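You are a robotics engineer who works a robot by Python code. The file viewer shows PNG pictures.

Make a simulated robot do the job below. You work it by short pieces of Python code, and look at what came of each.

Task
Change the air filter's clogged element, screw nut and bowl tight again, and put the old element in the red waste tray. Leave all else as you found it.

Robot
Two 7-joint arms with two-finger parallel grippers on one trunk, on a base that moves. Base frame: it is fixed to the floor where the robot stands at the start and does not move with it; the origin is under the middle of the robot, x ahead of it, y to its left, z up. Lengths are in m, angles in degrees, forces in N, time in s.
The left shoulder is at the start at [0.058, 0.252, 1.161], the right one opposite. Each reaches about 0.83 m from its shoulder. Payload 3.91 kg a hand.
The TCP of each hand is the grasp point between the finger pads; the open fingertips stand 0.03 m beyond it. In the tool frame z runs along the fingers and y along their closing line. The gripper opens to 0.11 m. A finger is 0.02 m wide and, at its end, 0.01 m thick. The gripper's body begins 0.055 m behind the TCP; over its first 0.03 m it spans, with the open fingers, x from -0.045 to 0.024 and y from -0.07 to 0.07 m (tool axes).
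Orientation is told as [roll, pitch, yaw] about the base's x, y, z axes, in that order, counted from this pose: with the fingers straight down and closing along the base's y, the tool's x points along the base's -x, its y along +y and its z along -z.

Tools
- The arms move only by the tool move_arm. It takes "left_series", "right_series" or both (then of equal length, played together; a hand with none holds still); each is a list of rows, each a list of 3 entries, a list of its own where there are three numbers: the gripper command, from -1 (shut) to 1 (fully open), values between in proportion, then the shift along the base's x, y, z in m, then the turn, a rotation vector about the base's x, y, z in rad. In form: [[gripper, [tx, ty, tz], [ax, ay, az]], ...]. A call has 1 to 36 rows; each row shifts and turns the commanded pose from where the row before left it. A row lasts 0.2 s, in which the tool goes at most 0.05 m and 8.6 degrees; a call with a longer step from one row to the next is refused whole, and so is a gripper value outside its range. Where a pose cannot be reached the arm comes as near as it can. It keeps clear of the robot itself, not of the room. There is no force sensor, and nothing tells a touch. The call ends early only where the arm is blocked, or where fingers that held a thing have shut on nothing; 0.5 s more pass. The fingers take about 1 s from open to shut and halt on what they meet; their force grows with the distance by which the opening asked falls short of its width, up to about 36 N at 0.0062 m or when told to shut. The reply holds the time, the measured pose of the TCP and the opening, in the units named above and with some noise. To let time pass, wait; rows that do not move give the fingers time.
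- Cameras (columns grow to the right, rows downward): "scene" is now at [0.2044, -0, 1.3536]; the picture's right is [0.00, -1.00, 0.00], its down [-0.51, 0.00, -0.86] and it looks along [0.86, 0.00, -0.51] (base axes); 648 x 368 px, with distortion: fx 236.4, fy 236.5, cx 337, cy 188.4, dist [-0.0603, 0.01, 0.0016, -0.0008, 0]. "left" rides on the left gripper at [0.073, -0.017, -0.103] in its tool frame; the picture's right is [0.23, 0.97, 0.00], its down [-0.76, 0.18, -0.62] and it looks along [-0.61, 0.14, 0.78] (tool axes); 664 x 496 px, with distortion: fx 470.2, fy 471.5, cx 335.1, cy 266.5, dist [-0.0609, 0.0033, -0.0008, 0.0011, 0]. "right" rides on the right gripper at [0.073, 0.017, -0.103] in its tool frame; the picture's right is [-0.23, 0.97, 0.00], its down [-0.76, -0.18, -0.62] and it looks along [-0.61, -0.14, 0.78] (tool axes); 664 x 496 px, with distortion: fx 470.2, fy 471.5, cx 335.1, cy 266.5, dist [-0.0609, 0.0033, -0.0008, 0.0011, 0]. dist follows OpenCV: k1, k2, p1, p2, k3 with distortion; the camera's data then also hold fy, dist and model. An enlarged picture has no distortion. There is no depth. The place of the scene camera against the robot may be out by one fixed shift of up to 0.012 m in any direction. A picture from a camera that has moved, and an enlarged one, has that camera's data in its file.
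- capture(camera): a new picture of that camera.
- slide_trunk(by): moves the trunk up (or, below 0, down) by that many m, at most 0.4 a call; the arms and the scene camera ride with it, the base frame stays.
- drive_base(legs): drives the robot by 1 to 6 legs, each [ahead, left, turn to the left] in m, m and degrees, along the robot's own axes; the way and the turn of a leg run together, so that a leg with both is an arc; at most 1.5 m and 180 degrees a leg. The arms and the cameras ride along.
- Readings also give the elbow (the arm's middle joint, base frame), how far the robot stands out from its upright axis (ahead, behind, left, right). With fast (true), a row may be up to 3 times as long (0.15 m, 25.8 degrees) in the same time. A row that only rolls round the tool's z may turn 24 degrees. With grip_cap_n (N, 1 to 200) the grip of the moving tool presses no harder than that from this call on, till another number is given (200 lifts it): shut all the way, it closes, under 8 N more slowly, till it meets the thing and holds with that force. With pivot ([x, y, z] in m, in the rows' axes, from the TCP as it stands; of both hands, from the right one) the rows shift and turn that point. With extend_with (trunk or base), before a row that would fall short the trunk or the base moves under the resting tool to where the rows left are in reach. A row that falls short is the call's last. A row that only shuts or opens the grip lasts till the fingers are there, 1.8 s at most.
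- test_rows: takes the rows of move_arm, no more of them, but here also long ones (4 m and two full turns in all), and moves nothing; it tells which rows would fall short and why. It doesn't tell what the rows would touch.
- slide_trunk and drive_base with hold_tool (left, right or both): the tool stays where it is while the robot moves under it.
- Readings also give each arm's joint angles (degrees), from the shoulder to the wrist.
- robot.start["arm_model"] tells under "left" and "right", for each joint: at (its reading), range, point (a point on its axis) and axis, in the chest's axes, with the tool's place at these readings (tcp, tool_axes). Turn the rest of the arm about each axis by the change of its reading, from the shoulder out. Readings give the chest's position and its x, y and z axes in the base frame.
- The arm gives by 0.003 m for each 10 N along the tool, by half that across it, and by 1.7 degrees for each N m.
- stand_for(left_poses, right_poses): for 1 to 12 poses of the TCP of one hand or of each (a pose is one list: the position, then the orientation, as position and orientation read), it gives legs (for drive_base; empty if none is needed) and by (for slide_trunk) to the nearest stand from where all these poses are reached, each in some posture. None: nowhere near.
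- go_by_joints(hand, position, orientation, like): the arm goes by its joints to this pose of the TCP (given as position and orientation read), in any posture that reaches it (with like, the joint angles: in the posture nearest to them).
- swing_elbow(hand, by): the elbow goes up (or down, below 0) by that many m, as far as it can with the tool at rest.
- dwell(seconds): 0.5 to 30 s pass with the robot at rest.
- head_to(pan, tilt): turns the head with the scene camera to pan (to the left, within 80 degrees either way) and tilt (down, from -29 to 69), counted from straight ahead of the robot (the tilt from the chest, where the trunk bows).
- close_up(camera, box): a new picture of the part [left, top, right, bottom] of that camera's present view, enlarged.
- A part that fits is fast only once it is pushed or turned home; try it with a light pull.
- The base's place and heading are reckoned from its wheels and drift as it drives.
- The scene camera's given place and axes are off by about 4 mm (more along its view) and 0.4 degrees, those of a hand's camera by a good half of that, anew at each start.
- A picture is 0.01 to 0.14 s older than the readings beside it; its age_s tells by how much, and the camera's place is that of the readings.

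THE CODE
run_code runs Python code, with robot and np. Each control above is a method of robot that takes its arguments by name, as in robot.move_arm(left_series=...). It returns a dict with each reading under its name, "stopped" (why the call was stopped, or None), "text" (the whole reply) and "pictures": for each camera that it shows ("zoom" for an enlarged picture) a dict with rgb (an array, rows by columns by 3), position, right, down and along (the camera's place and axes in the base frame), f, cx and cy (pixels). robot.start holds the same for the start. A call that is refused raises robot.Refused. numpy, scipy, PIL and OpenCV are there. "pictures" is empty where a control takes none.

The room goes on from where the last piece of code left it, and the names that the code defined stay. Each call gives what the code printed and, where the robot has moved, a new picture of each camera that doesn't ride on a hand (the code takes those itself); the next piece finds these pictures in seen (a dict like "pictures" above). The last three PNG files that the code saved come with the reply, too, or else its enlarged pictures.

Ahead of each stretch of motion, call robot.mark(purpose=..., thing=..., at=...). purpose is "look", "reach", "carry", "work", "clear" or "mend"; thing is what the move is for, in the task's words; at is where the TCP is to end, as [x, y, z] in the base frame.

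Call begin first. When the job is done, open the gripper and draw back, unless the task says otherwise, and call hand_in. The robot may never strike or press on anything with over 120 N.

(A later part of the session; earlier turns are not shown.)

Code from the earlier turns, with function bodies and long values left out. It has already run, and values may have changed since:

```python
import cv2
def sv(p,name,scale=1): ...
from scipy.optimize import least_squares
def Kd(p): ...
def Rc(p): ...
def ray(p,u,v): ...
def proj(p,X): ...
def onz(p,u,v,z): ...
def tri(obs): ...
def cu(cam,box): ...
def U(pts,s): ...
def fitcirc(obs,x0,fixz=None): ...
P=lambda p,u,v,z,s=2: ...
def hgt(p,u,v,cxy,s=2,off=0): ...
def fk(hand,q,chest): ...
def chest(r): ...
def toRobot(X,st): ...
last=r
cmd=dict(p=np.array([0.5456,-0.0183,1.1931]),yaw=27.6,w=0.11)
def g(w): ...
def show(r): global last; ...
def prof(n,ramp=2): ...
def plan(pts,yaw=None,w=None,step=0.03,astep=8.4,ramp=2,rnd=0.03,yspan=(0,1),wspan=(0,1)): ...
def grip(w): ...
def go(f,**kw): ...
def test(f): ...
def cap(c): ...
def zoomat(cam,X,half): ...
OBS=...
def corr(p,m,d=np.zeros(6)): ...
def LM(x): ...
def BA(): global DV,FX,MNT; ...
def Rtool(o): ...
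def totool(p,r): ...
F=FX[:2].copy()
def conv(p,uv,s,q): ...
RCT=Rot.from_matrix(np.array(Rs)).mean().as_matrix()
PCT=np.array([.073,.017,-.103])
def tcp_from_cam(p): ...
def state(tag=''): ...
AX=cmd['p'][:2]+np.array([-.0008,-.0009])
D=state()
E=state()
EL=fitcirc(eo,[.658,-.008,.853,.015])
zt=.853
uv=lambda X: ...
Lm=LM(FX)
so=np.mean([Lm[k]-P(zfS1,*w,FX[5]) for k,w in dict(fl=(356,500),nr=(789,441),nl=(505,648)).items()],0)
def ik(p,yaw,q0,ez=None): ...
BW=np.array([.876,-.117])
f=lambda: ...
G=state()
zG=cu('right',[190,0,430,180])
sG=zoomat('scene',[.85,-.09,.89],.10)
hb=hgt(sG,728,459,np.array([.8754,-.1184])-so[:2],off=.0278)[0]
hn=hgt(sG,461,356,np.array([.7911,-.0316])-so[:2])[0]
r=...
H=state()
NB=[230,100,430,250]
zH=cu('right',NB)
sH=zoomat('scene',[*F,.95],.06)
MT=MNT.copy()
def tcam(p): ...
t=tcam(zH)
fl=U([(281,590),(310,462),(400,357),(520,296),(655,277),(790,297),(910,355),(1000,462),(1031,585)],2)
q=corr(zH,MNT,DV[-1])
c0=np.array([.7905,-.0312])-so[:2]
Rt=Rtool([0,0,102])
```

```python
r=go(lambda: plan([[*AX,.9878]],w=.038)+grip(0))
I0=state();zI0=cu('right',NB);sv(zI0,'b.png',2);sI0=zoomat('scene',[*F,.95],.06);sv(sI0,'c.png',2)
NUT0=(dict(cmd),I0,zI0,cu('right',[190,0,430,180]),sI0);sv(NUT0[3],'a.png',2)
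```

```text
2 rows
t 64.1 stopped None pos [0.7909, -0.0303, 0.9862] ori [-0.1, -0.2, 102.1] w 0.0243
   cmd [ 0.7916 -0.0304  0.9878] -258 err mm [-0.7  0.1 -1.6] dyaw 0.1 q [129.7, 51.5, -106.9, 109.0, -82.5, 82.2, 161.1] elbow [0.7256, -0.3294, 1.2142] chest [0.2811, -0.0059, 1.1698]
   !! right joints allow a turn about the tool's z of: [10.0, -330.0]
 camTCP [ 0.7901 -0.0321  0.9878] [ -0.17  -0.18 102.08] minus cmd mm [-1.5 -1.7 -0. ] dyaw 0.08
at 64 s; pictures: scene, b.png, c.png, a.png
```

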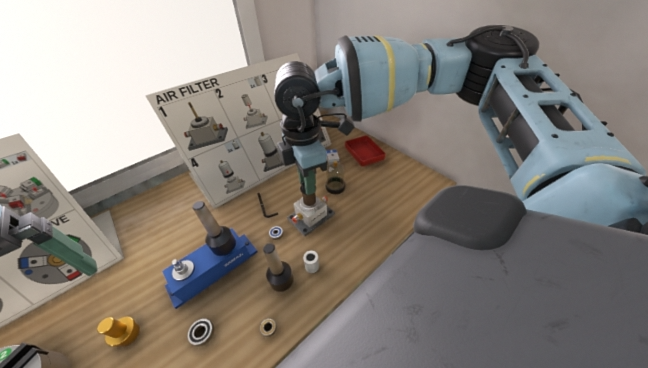

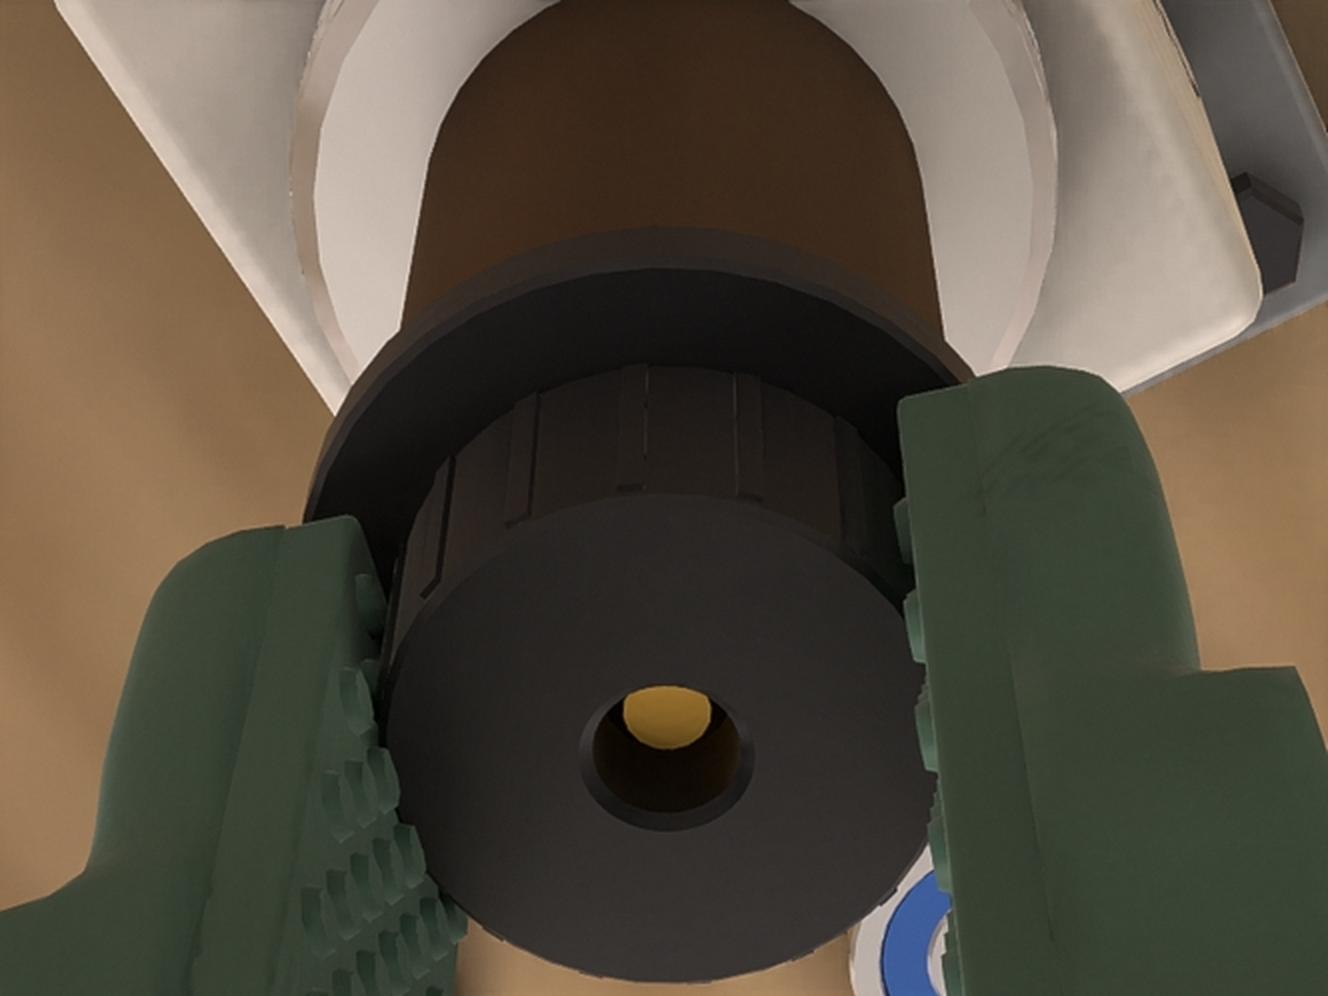

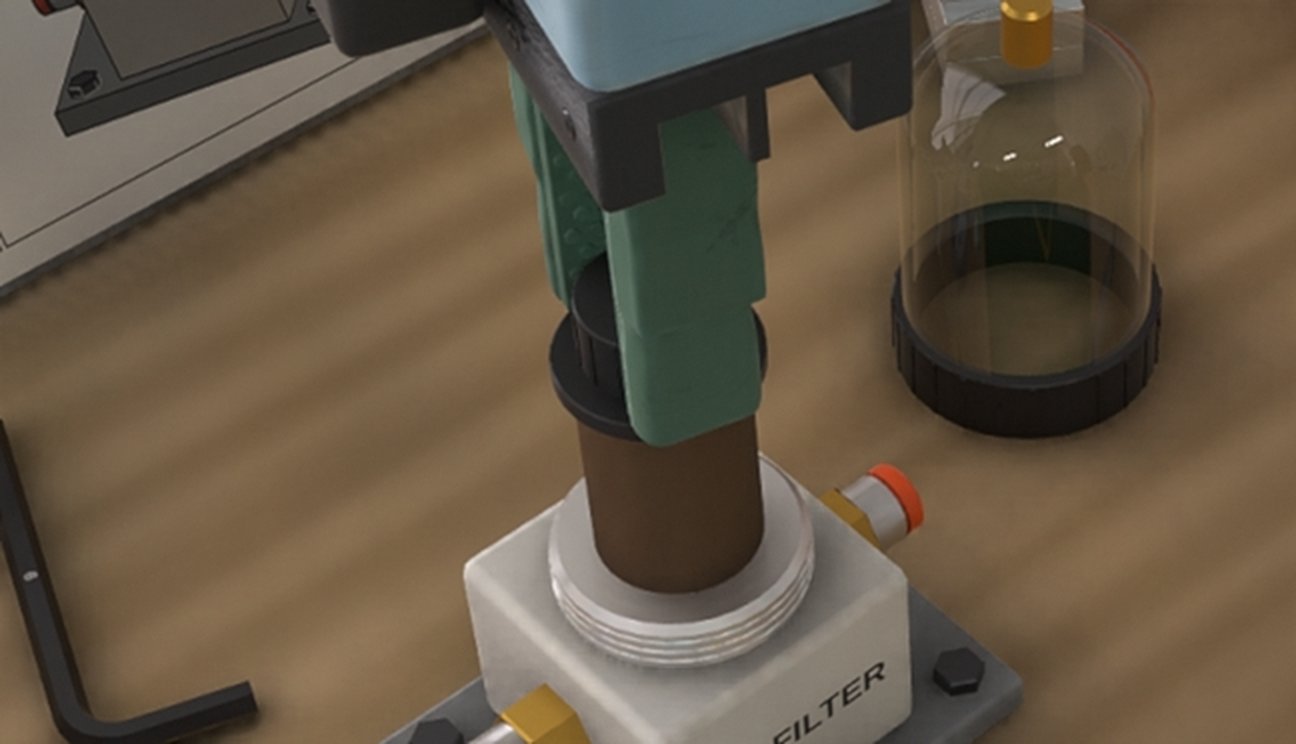

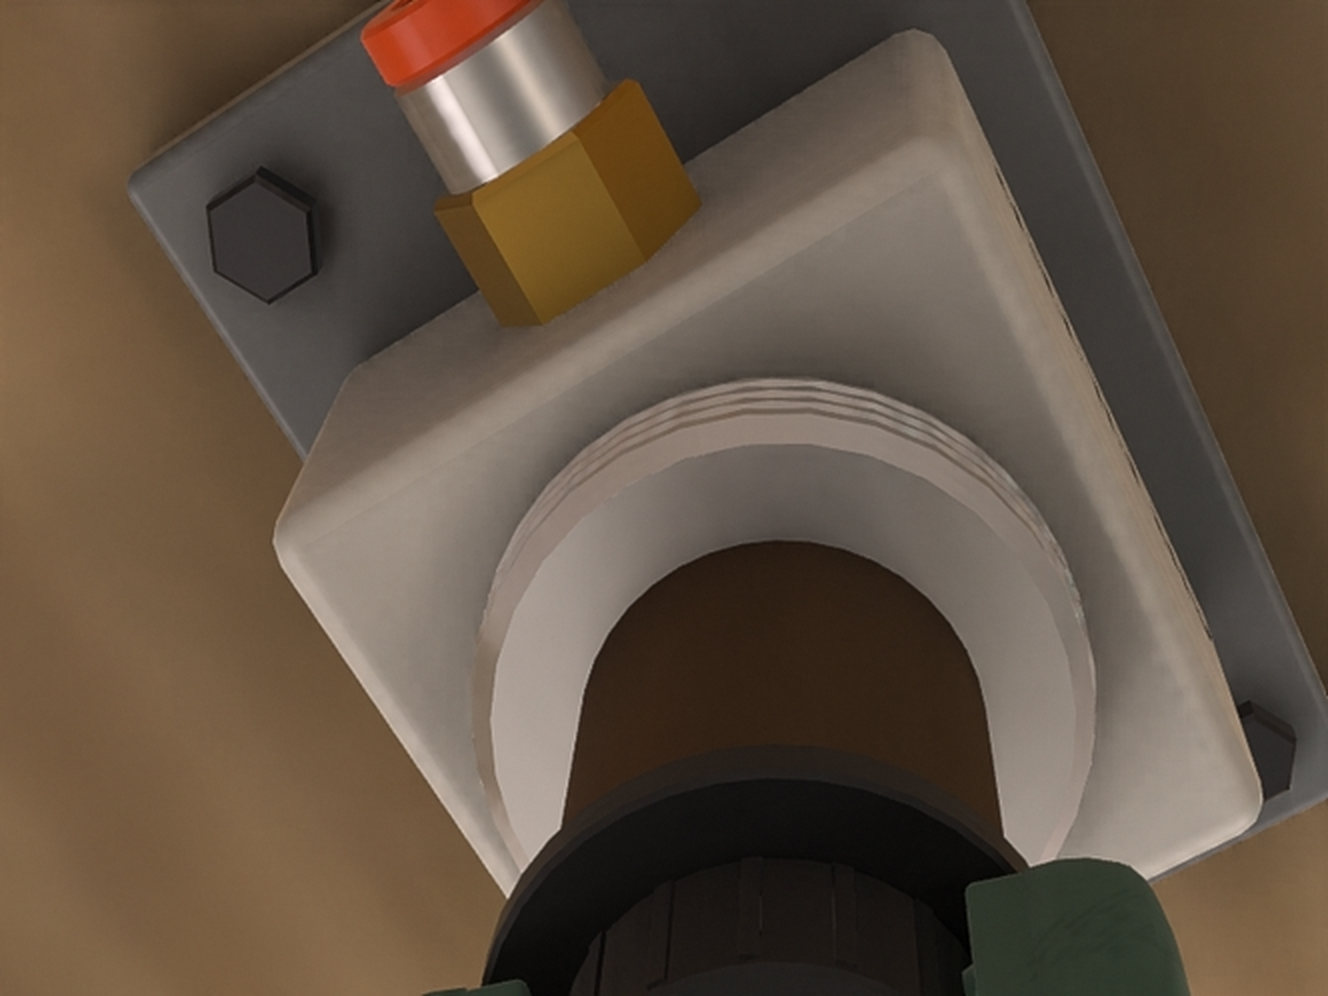

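```python
robot.mark(purpose='work',thing="nut (unscrew)",at=[float(AX[0]),float(AX[1]),.991])
r=go(lambda: plan([[*AX,.9915]],yaw=65,ramp=3,astep=14))
I1=state();zI1=cu('right',NB);sv(zI1,'b.png',2);sv(cu('right',[190,0,430,180]),'a.png',2)
```

```text
27 rows
t 69.8 stopped None pos [0.7919, -0.0312, 0.9873] ori [-0.2, -0.1, 64.9] w 0.0243
   cmd [ 0.7916 -0.0304  0.9915] 65 err mm [ 0.3 -0.8 -4.2] dyaw -0.1 q [122.9, 52.4, -97.6, 109.1, -85.6, 87.4, -161.2] elbow [0.7258, -0.3351, 1.1911] chest [0.2806, -0.0049, 1.1678]
   !! right joints allow a turn about the tool's z of: [330.0, -10.0]
 camTCP [ 0.7903 -0.0313  0.9887] [-0.18 -0.13 65.02] minus cmd mm [-1.2 -0.9 -2.8] dyaw 0.02
at 70 s; pictures: scene, b.png, a.png
```

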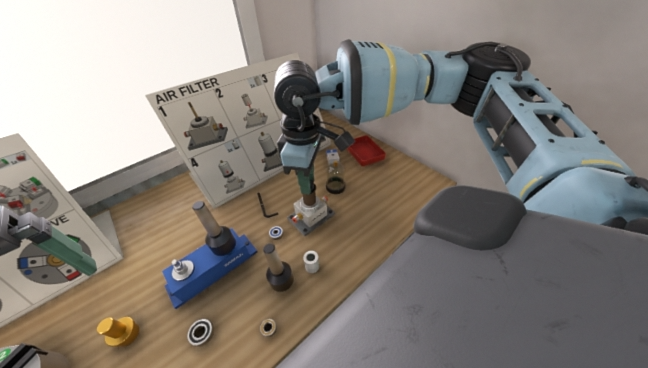

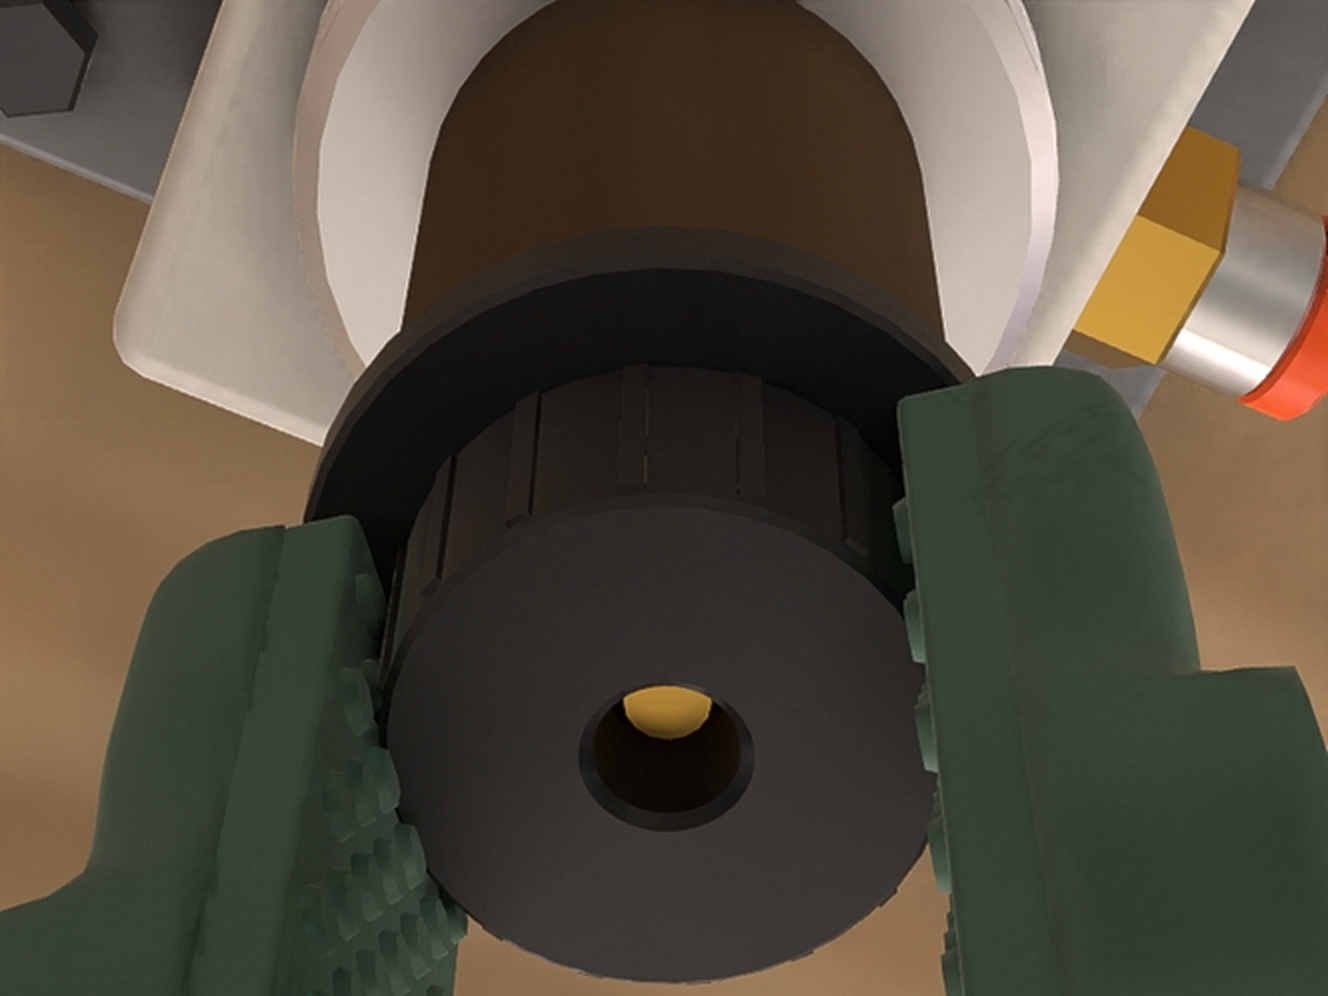

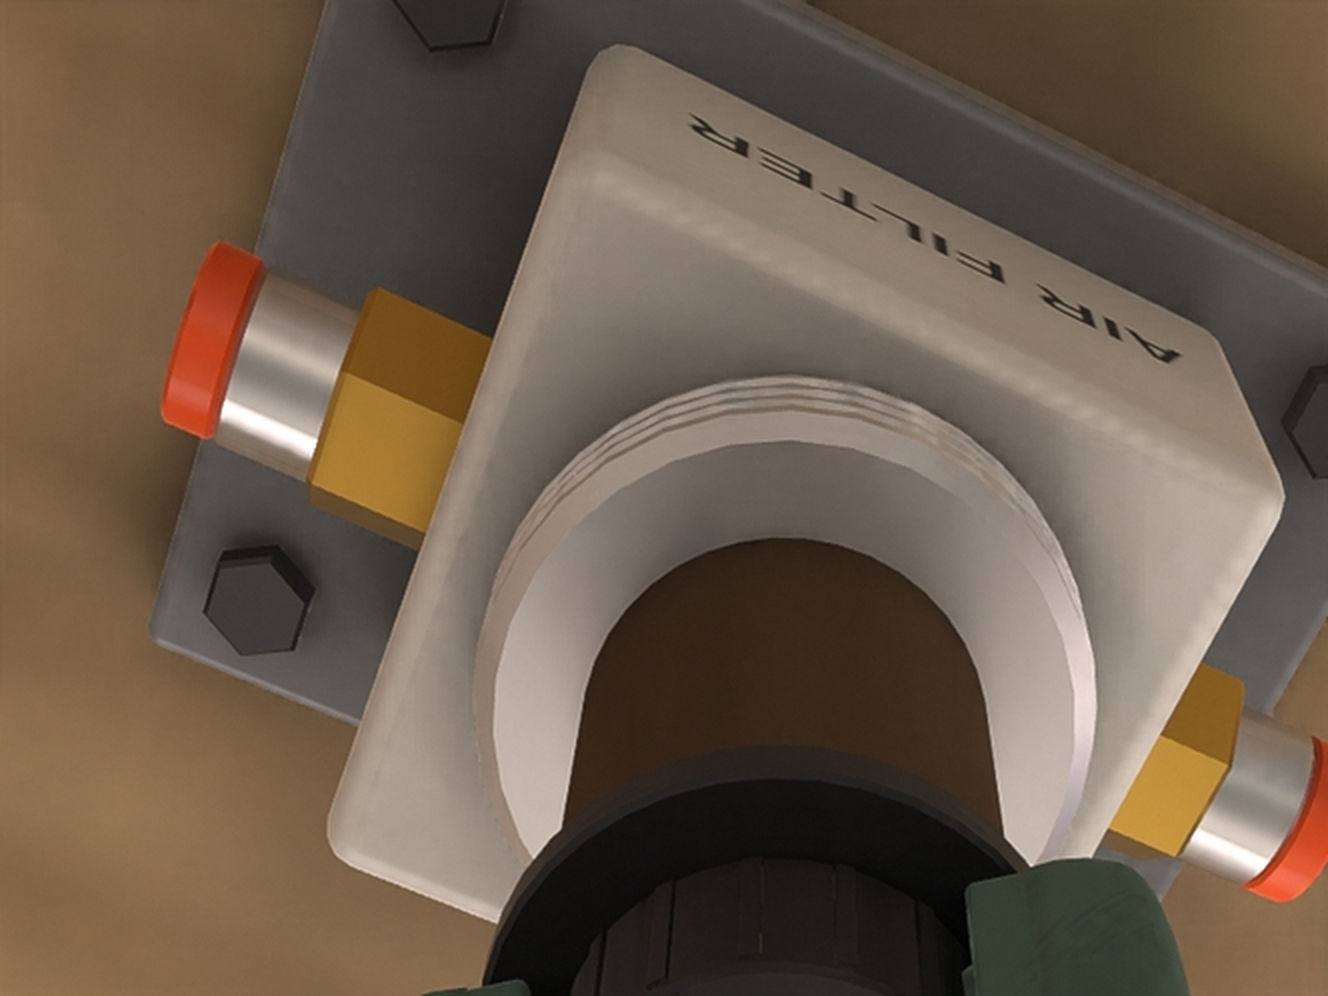

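```python
def studedge(z):
    im=cv2.resize(np.asarray(z['rgb']).astype(np.uint8),None,fx=2,fy=2,interpolation=cv2.INTER_CUBIC).astype(int)
    sub=im[640:860,570:770];m=(sub[...,0]-sub[...,2]>45)&(sub[...,0]>75)
    if m.sum()<30: return None
    ys,xs=np.nonzero(m);return round(float(xs.mean()+570),1),int(ys.min()+640),int(ys.max()+640)
print(studedge(zI0),studedge(zI1))
nutdeg=323;NS=[]
def nutstroke():
    global nutdeg
    z0=.9876+nutdeg/360*.001
    robot.mark(purpose='work',thing="nut (unscrew)",at=[float(AX[0]),float(AX[1]),z0+.0035])
    r=go(lambda: grip(.040)+plan([[*AX,z0]],yaw=-258,ramp=2,astep=22)+grip(0))
    a=cu('right',NB);ea=studedge(a);sv(a,'a.png',2)
    assert r['stopped'] is None and .022<r['right_grip_width']<.028
    r=go(lambda: plan([[*AX,z0+.0035]],yaw=65,ramp=2,astep=15))
    b=cu('right',NB);eb=studedge(b);sv(b,'b.png',2);nutdeg+=323;NS.append((a,b));print('deg',nutdeg,ea,eb)
    return r['stopped'] is not None or ea is None or eb is None or not 6<=ea[2]-eb[2]<=14
for i in range(2):
    if nutstroke(): break
```

```text
(666.8, 685, 747) (667.4, 685, 736)
19 rows
t 74.6 stopped None pos [0.7906, -0.0321, 0.9888] ori [-0.2, 0.0, 101.9] w 0.0245
   cmd [ 0.7916 -0.0304  0.9885] -258 err mm [-1.  -1.7  0.3] dyaw -0.1 q [129.2, 51.6, -105.7, 109.1, -82.9, 83.2, 161.6] elbow [0.7273, -0.3305, 1.2089] chest [0.2816, -0.0038, 1.1691]
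   !! right joints allow a turn about the tool's z of: [10.0, -330.0]
24 rows
t 79.8 stopped None pos [0.7905, -0.0321, 0.9893] ori [0.0, 0.0, 65.3] w 0.0245
   cmd [ 0.7916 -0.0304  0.992 ] 65 err mm [-1.1 -1.7 -2.7] dyaw 0.3 q [123.6, 52.4, -97.7, 109.1, -85.1, 87.8, -161.3] elbow [0.7272, -0.3297, 1.1923] chest [0.2821, -0.0037, 1.168]
   !! right joints allow a turn about the tool's z of: [330.0, -10.0]
deg 646 (674.5, 684, 724) (674.7, 682, 710)
19 rows
t 84.5 stopped None pos [0.7913, -0.0308, 0.9896] ori [-0.1, 0.0, 101.7] w 0.0246
   cmd [ 0.7916 -0.0304  0.9894] -258 err mm [-0.3 -0.4  0.2] dyaw -0.3 q [130.4, 51.5, -106.9, 109.0, -82.1, 82.7, 161.4] elbow [0.722, -0.3299, 1.2115] chest [0.2811, -0.0046, 1.1686]
   !! right joints allow a turn about the tool's z of: [10.0, -330.0]
24 rows
t 89.7 stopped None pos [0.7898, -0.0322, 0.9911] ori [-0.1, 0.1, 65.2] w 0.0249
   cmd [ 0.7916 -0.0304  0.9929] 65 err mm [-1.8 -1.8 -1.8] dyaw 0.2 q [123.3, 52.3, -97.4, 108.9, -85.1, 88.0, -161.4] elbow [0.7272, -0.3348, 1.191] chest [0.2815, -0.0048, 1.1681]
   !! right joints allow a turn about the tool's z of: [330.0, -10.0]
deg 969 None None
at 90 s; pictures: scene, a.png, b.png
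```

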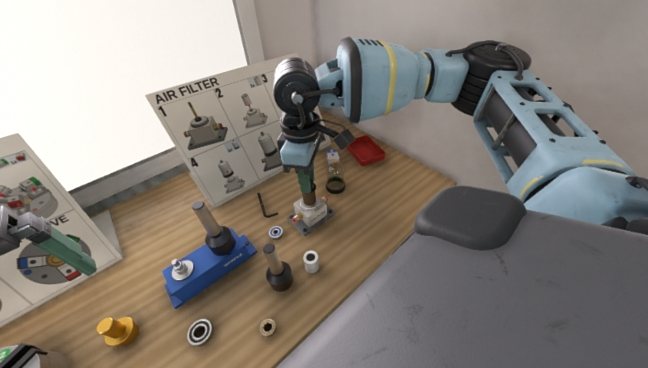

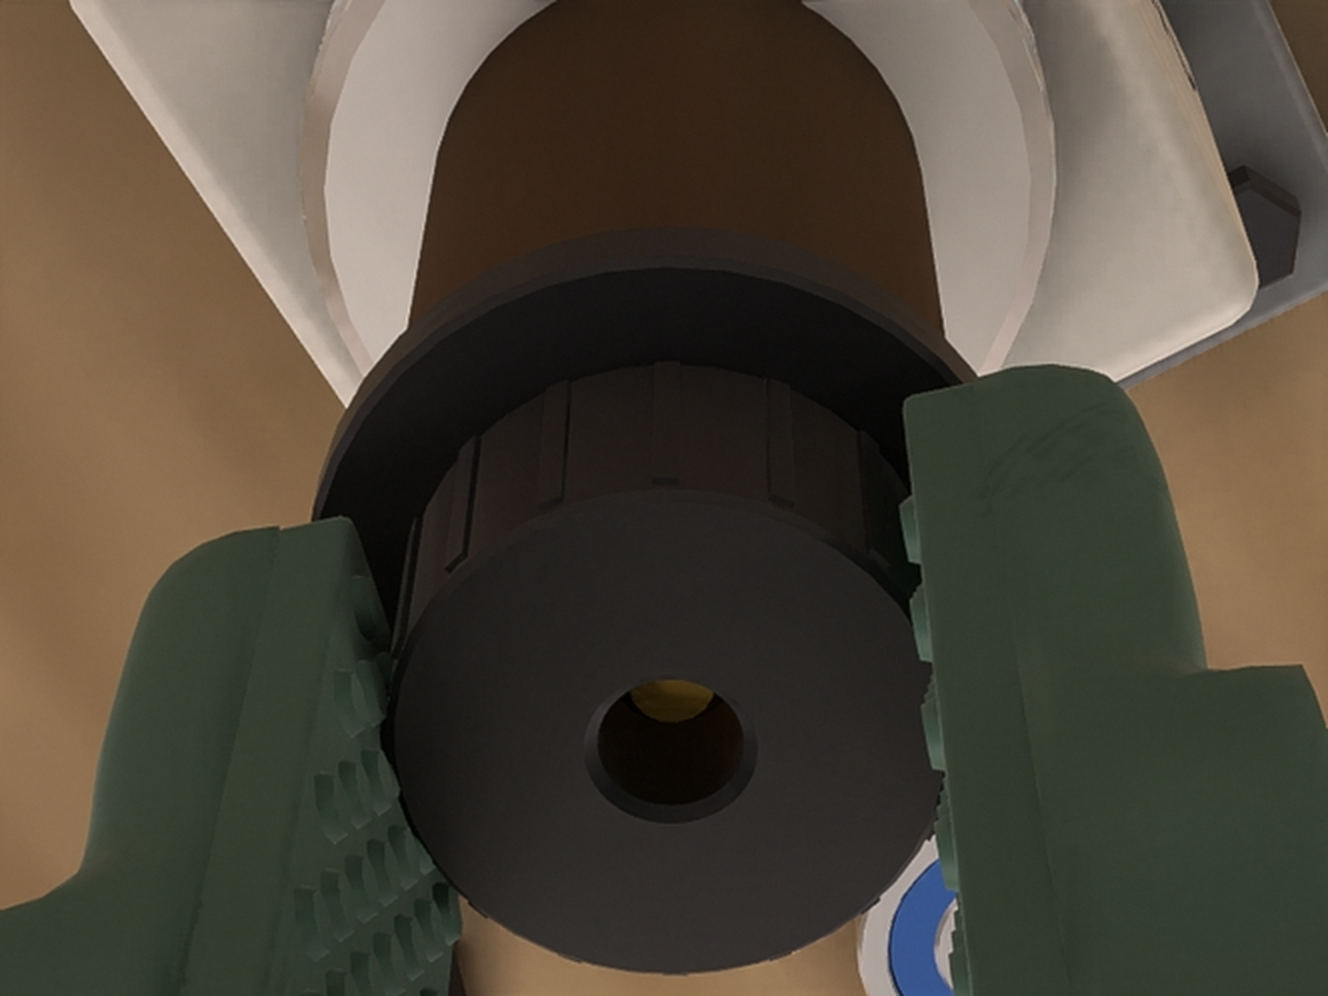

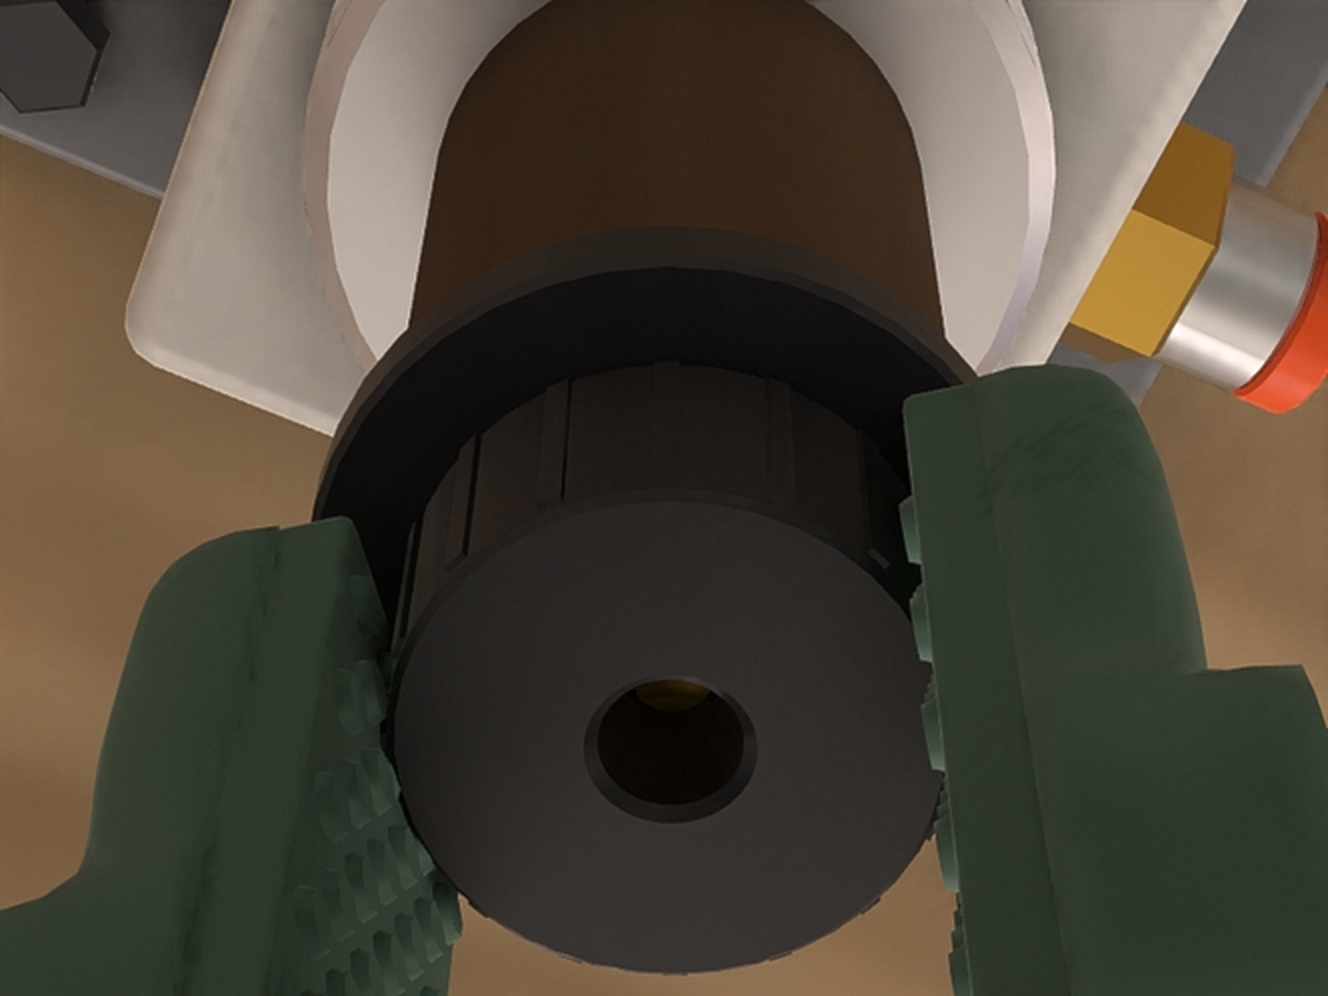

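```python
nutstroke()
def bright(p,name,gam=.55):
    im=(255*(np.asarray(p['rgb'])/255.)**gam).astype(np.uint8);sv(dict(rgb=im),name,2)
bright(NS[-1][0],'a.png');bright(NS[-1][1],'b.png');state();
```

```text
19 rows
t 94.4 stopped None pos [0.7898, -0.0321, 0.9915] ori [0.0, 0.0, 101.9] w 0.0249
   cmd [ 0.7916 -0.0304  0.9903] -258 err mm [-1.8 -1.7  1.2] dyaw -0.1 q [132.0, 51.5, -107.5, 109.2, -81.4, 82.8, 161.3] elbow [0.7249, -0.3282, 1.2182] chest [0.2819, -0.0044, 1.1646]
   !! right joints allow a turn about the tool's z of: [10.0, -330.0]
24 rows
t 99.7 stopped None pos [0.7903, -0.0325, 0.9968] ori [0.1, -0.1, 65.1] w 0.0249
   cmd [ 0.7916 -0.0304  0.9938] 65 err mm [-1.3 -2.1  3. ] dyaw 0.1 q [123.7, 52.5, -95.9, 109.0, -84.5, 89.2, -161.4] elbow [0.731, -0.336, 1.1883] chest [0.2822, -0.0043, 1.1641]
   !! right joints allow a turn about the tool's z of: [330.0, -10.0]
deg 1292 None None
 camTCP [ 0.7916 -0.0308  0.9975] [ 0.12 -0.09 65.12] minus cmd mm [ 0.1 -0.4  3.7] dyaw 0.12
at 100 s; pictures: scene, a.png, b.png
```

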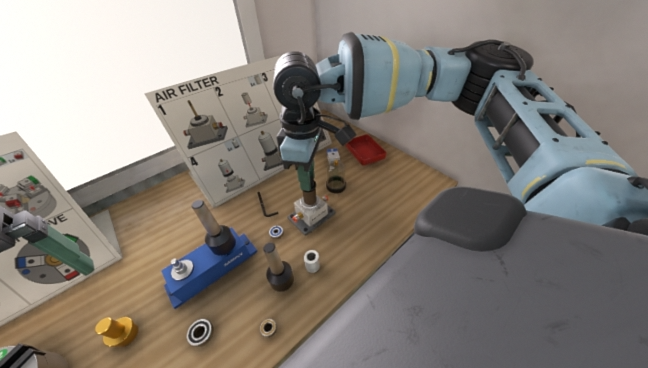

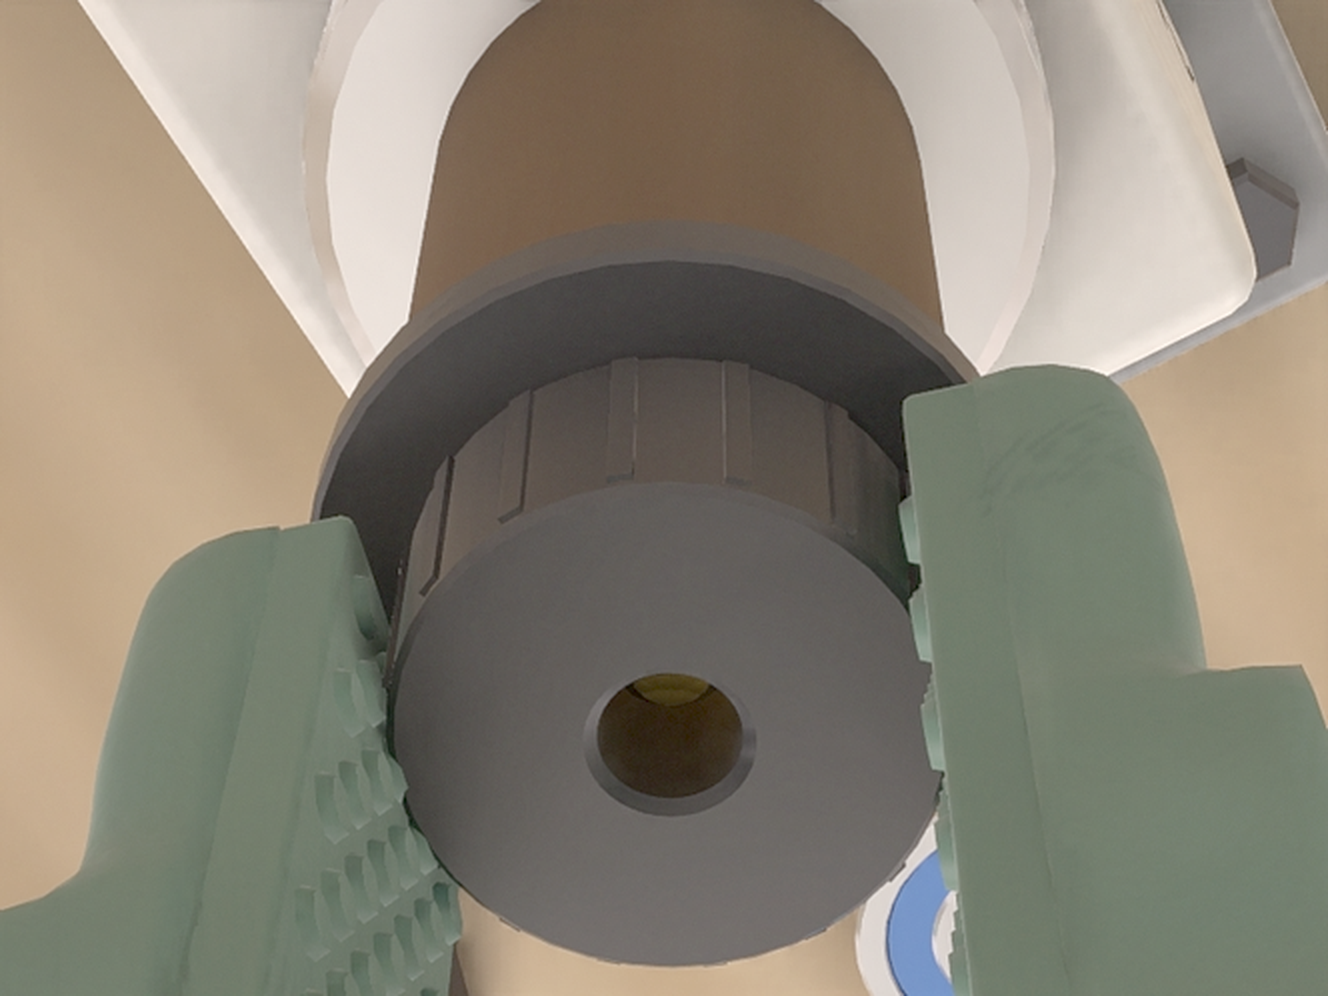

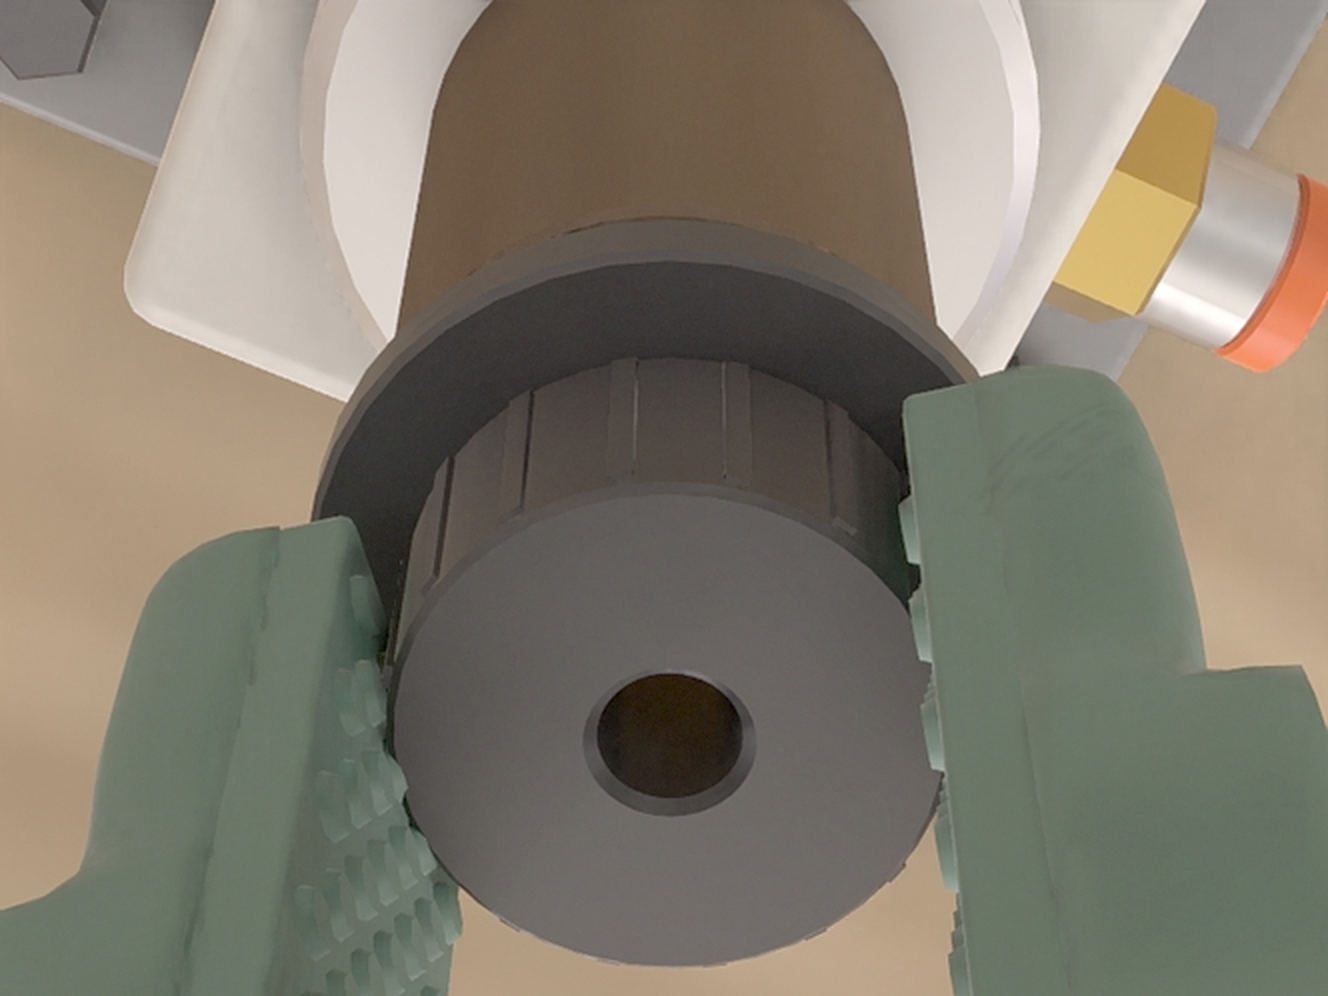

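```python
NT=np.array([.714,-.080])
robot.mark(purpose='carry',thing="nut",at=[.714,-.080,.887])
r=go(lambda: plan([[*AX,1.025],[*NT,1.025],[*NT,.8875]],yaw=25,step=.022,ramp=4,rnd=.03,yspan=(.1,.8)))
J=state();sv(J,'a.png',1.5);zJ=cu('right',NB);bright(zJ,'b.png');sJ=zoomat('scene',[.75,-.055,.90],.085);sv(sJ,'c.png',2);print(r['stands out'])
```

```text
15 rows
t 103.0 stopped None pos [0.7123, -0.0811, 0.8909] ori [0.0, 0.0, 25.1] w 0.0249
   cmd [ 0.714  -0.08    0.8875] 25 err mm [-1.7 -1.1  3.4] dyaw 0.1 q [113.4, 61.5, -103.9, 127.4, -99.7, 78.5, -110.6] elbow [0.7079, -0.3823, 1.1463] chest [0.2824, -0.004, 1.1676]
   !! right joints allow a turn about the tool's z of: [280.0, -60.0]
 camTCP [ 0.7136 -0.0802  0.8914] [-0.12  0.06 25.12] minus cmd mm [-0.4 -0.2  3.9] dyaw 0.12
[0.508, 0.282, 0.487, 0.599]
at 103 s; pictures: scene, a.png, b.png, c.png
```

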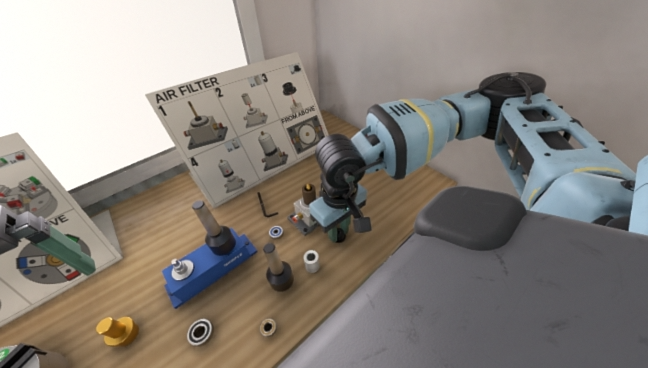

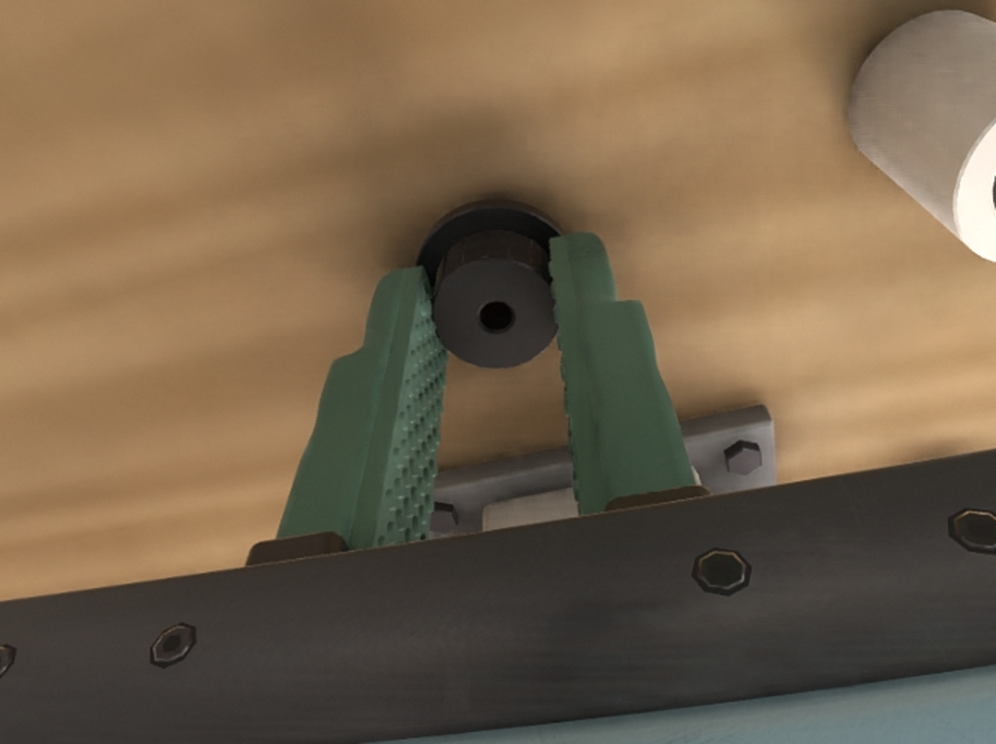

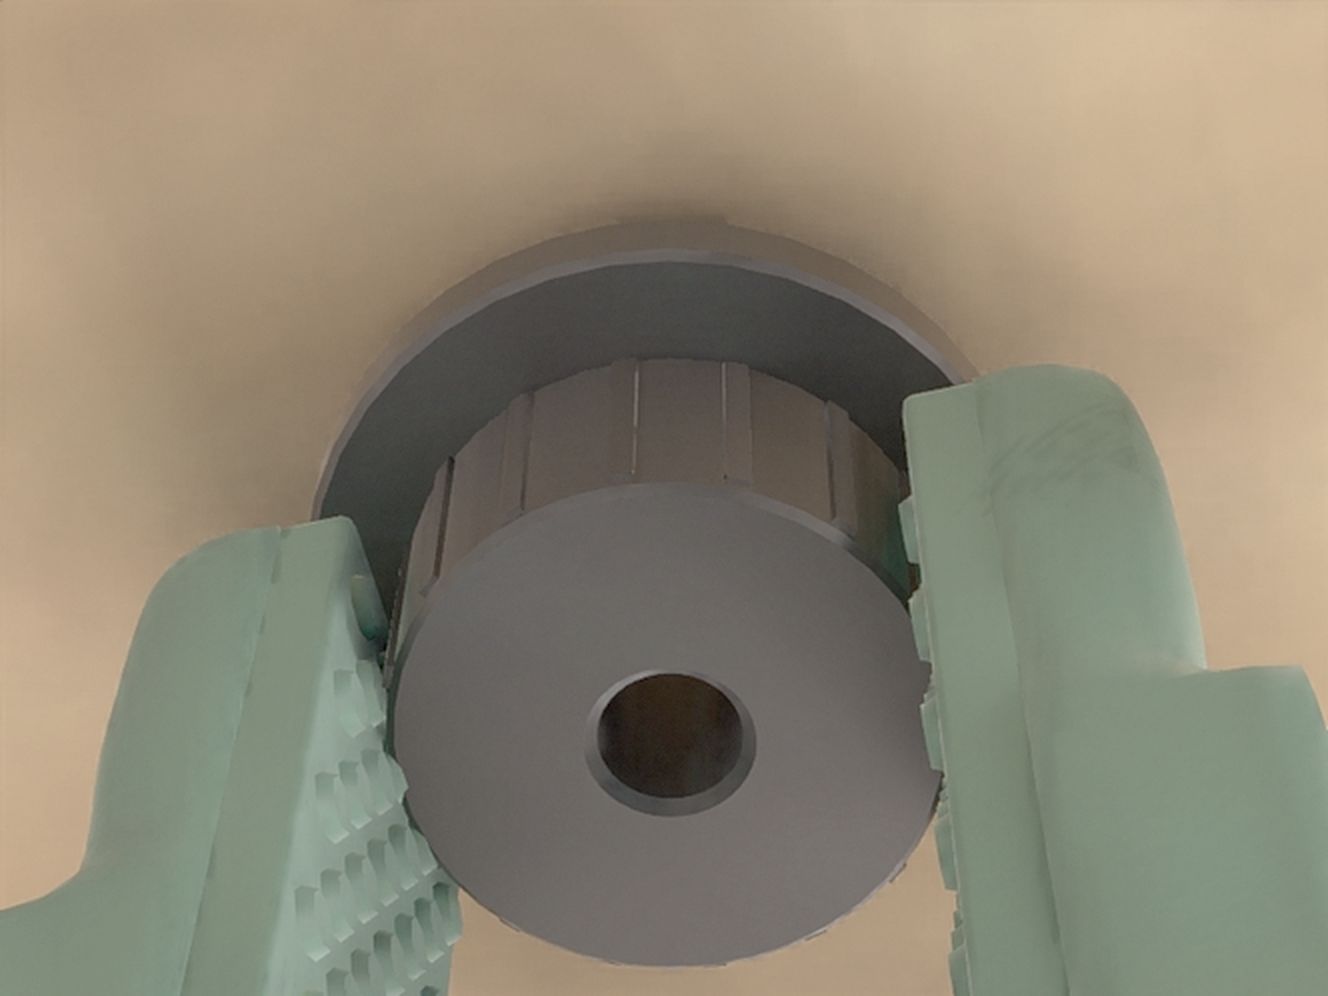

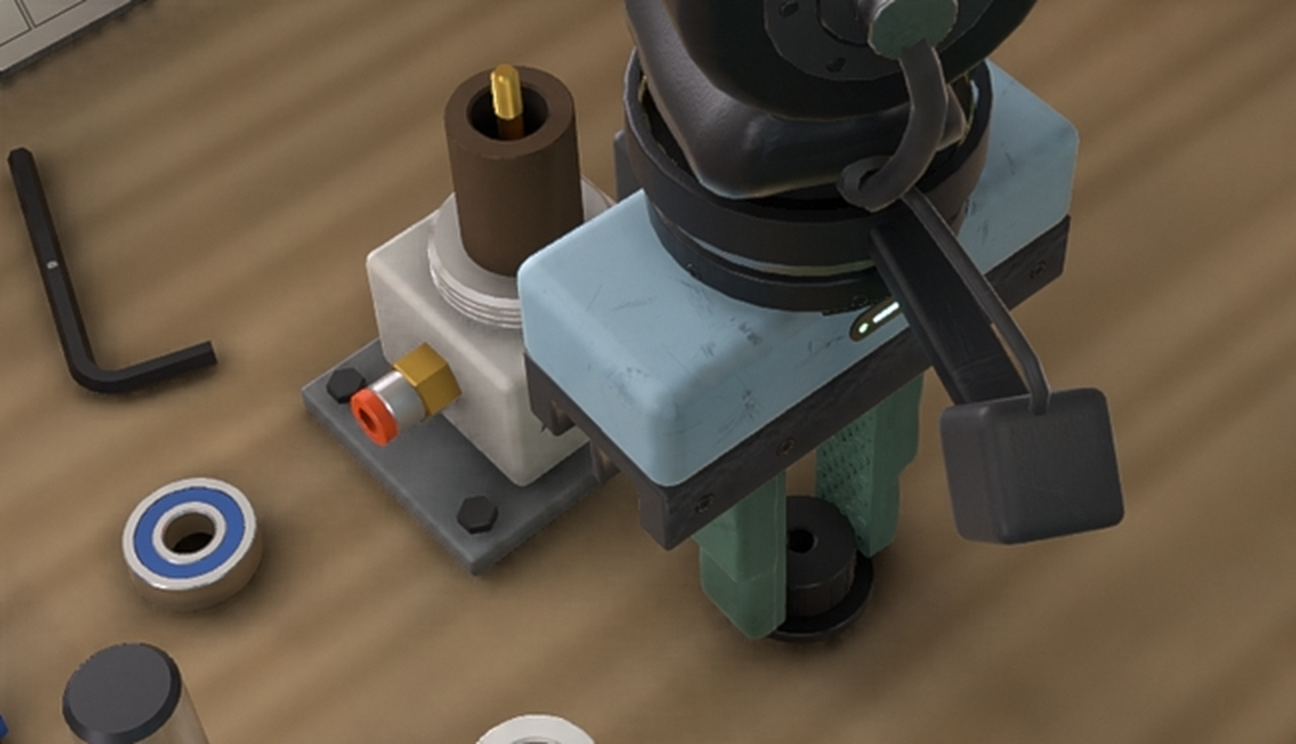

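```python
so2=np.mean([LM(FX)[k]-P(sJ,*w,FX[5]) for k,w in dict(fl=(346,383),nl=(476,512)).items()],0);print(so2)
print('flange bottom',hgt(sJ,808,644,np.array([.7128,-.0810])-so2[:2],off=.018)[0],'nut top',hgt(sJ,801,540,np.array([.7128,-.0810])-so2[:2])[0])
print('stud',hgt(sJ,504,70,FX[:2]-so2[:2])[0],'el top',hgt(sJ,508,110,FX[:2]-so2[:2])[0])
def locate(p,pts,circ=[],s=1.5):
    def res(d):
        q=corr(p,MNT,np.r_[d,0,0,0]);o=[d/.003]
        for X,w in pts:o.append((proj(q,X)[0]-U([w],s)[0])/.5)
        for (c,z,R),ws in circ:o.append([(np.linalg.norm(P(q,*w,z,s)[:2]-c)-R)/.0003 for w in ws])
        return np.concatenate(o)
    s_=least_squares(res,np.zeros(3),x_scale=1e-3);return tcp_from_cam(p)[0]+s_.x,s_.cost
print(locate(J,[(LM(FX)['nl'],(745,461)),(LM(FX)['nr'],(439,522))],[((EL[0][:2],EL[0][2],.0148),[(850,105),(865,62),(895,30),(945,10)])]))
print(fk('right',last['right_joint angles'],chest(last))[0])
```

```text
[0.0015 0.0019 0.    ]
flange bottom [ 0.6941 -0.0777  0.8591] nut top [ 0.7119 -0.0809  0.8746]
stud [ 0.7887 -0.0337  0.9667] el top [ 0.7887 -0.0335  0.9541]
(array([ 0.713 , -0.0806,  0.8914]), np.float64(3.068143756739719))
[ 0.7129 -0.0794  0.8916]
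at 103 s; pictures: none, as the robot has not moved
```

```python
cmd['p']=cmd['p']+np.array([0,0,.0038])
r=go(lambda: plan([[*NT,.8858]],step=.003,ramp=1))
J=state();zJ=cu('right',NB);bright(zJ,'b.png');sJ2=zoomat('scene',[.75,-.055,.90],.085);sv(sJ2,'c.png',2);sv(J,'a.png',1.5)
```

```text
2 rows
t 103.7 stopped None pos [0.7124, -0.0805, 0.886] ori [0.0, -0.1, 25.1] w 0.0249
   cmd [ 0.714  -0.08    0.8858] 25 err mm [-1.6 -0.5  0.2] dyaw 0.1 q [112.9, 61.5, -104.0, 127.2, -100.3, 78.2, -110.6] elbow [0.7079, -0.3825, 1.1468] chest [0.2814, -0.0043, 1.1671]
   !! right joints allow a turn about the tool's z of: [280.0, -60.0]
 camTCP [ 0.7129 -0.0805  0.8869] [-0.07 -0.01 25.05] minus cmd mm [-1.1 -0.5  1.1] dyaw 0.05
at 104 s; pictures: scene, b.png, c.png, a.png
```

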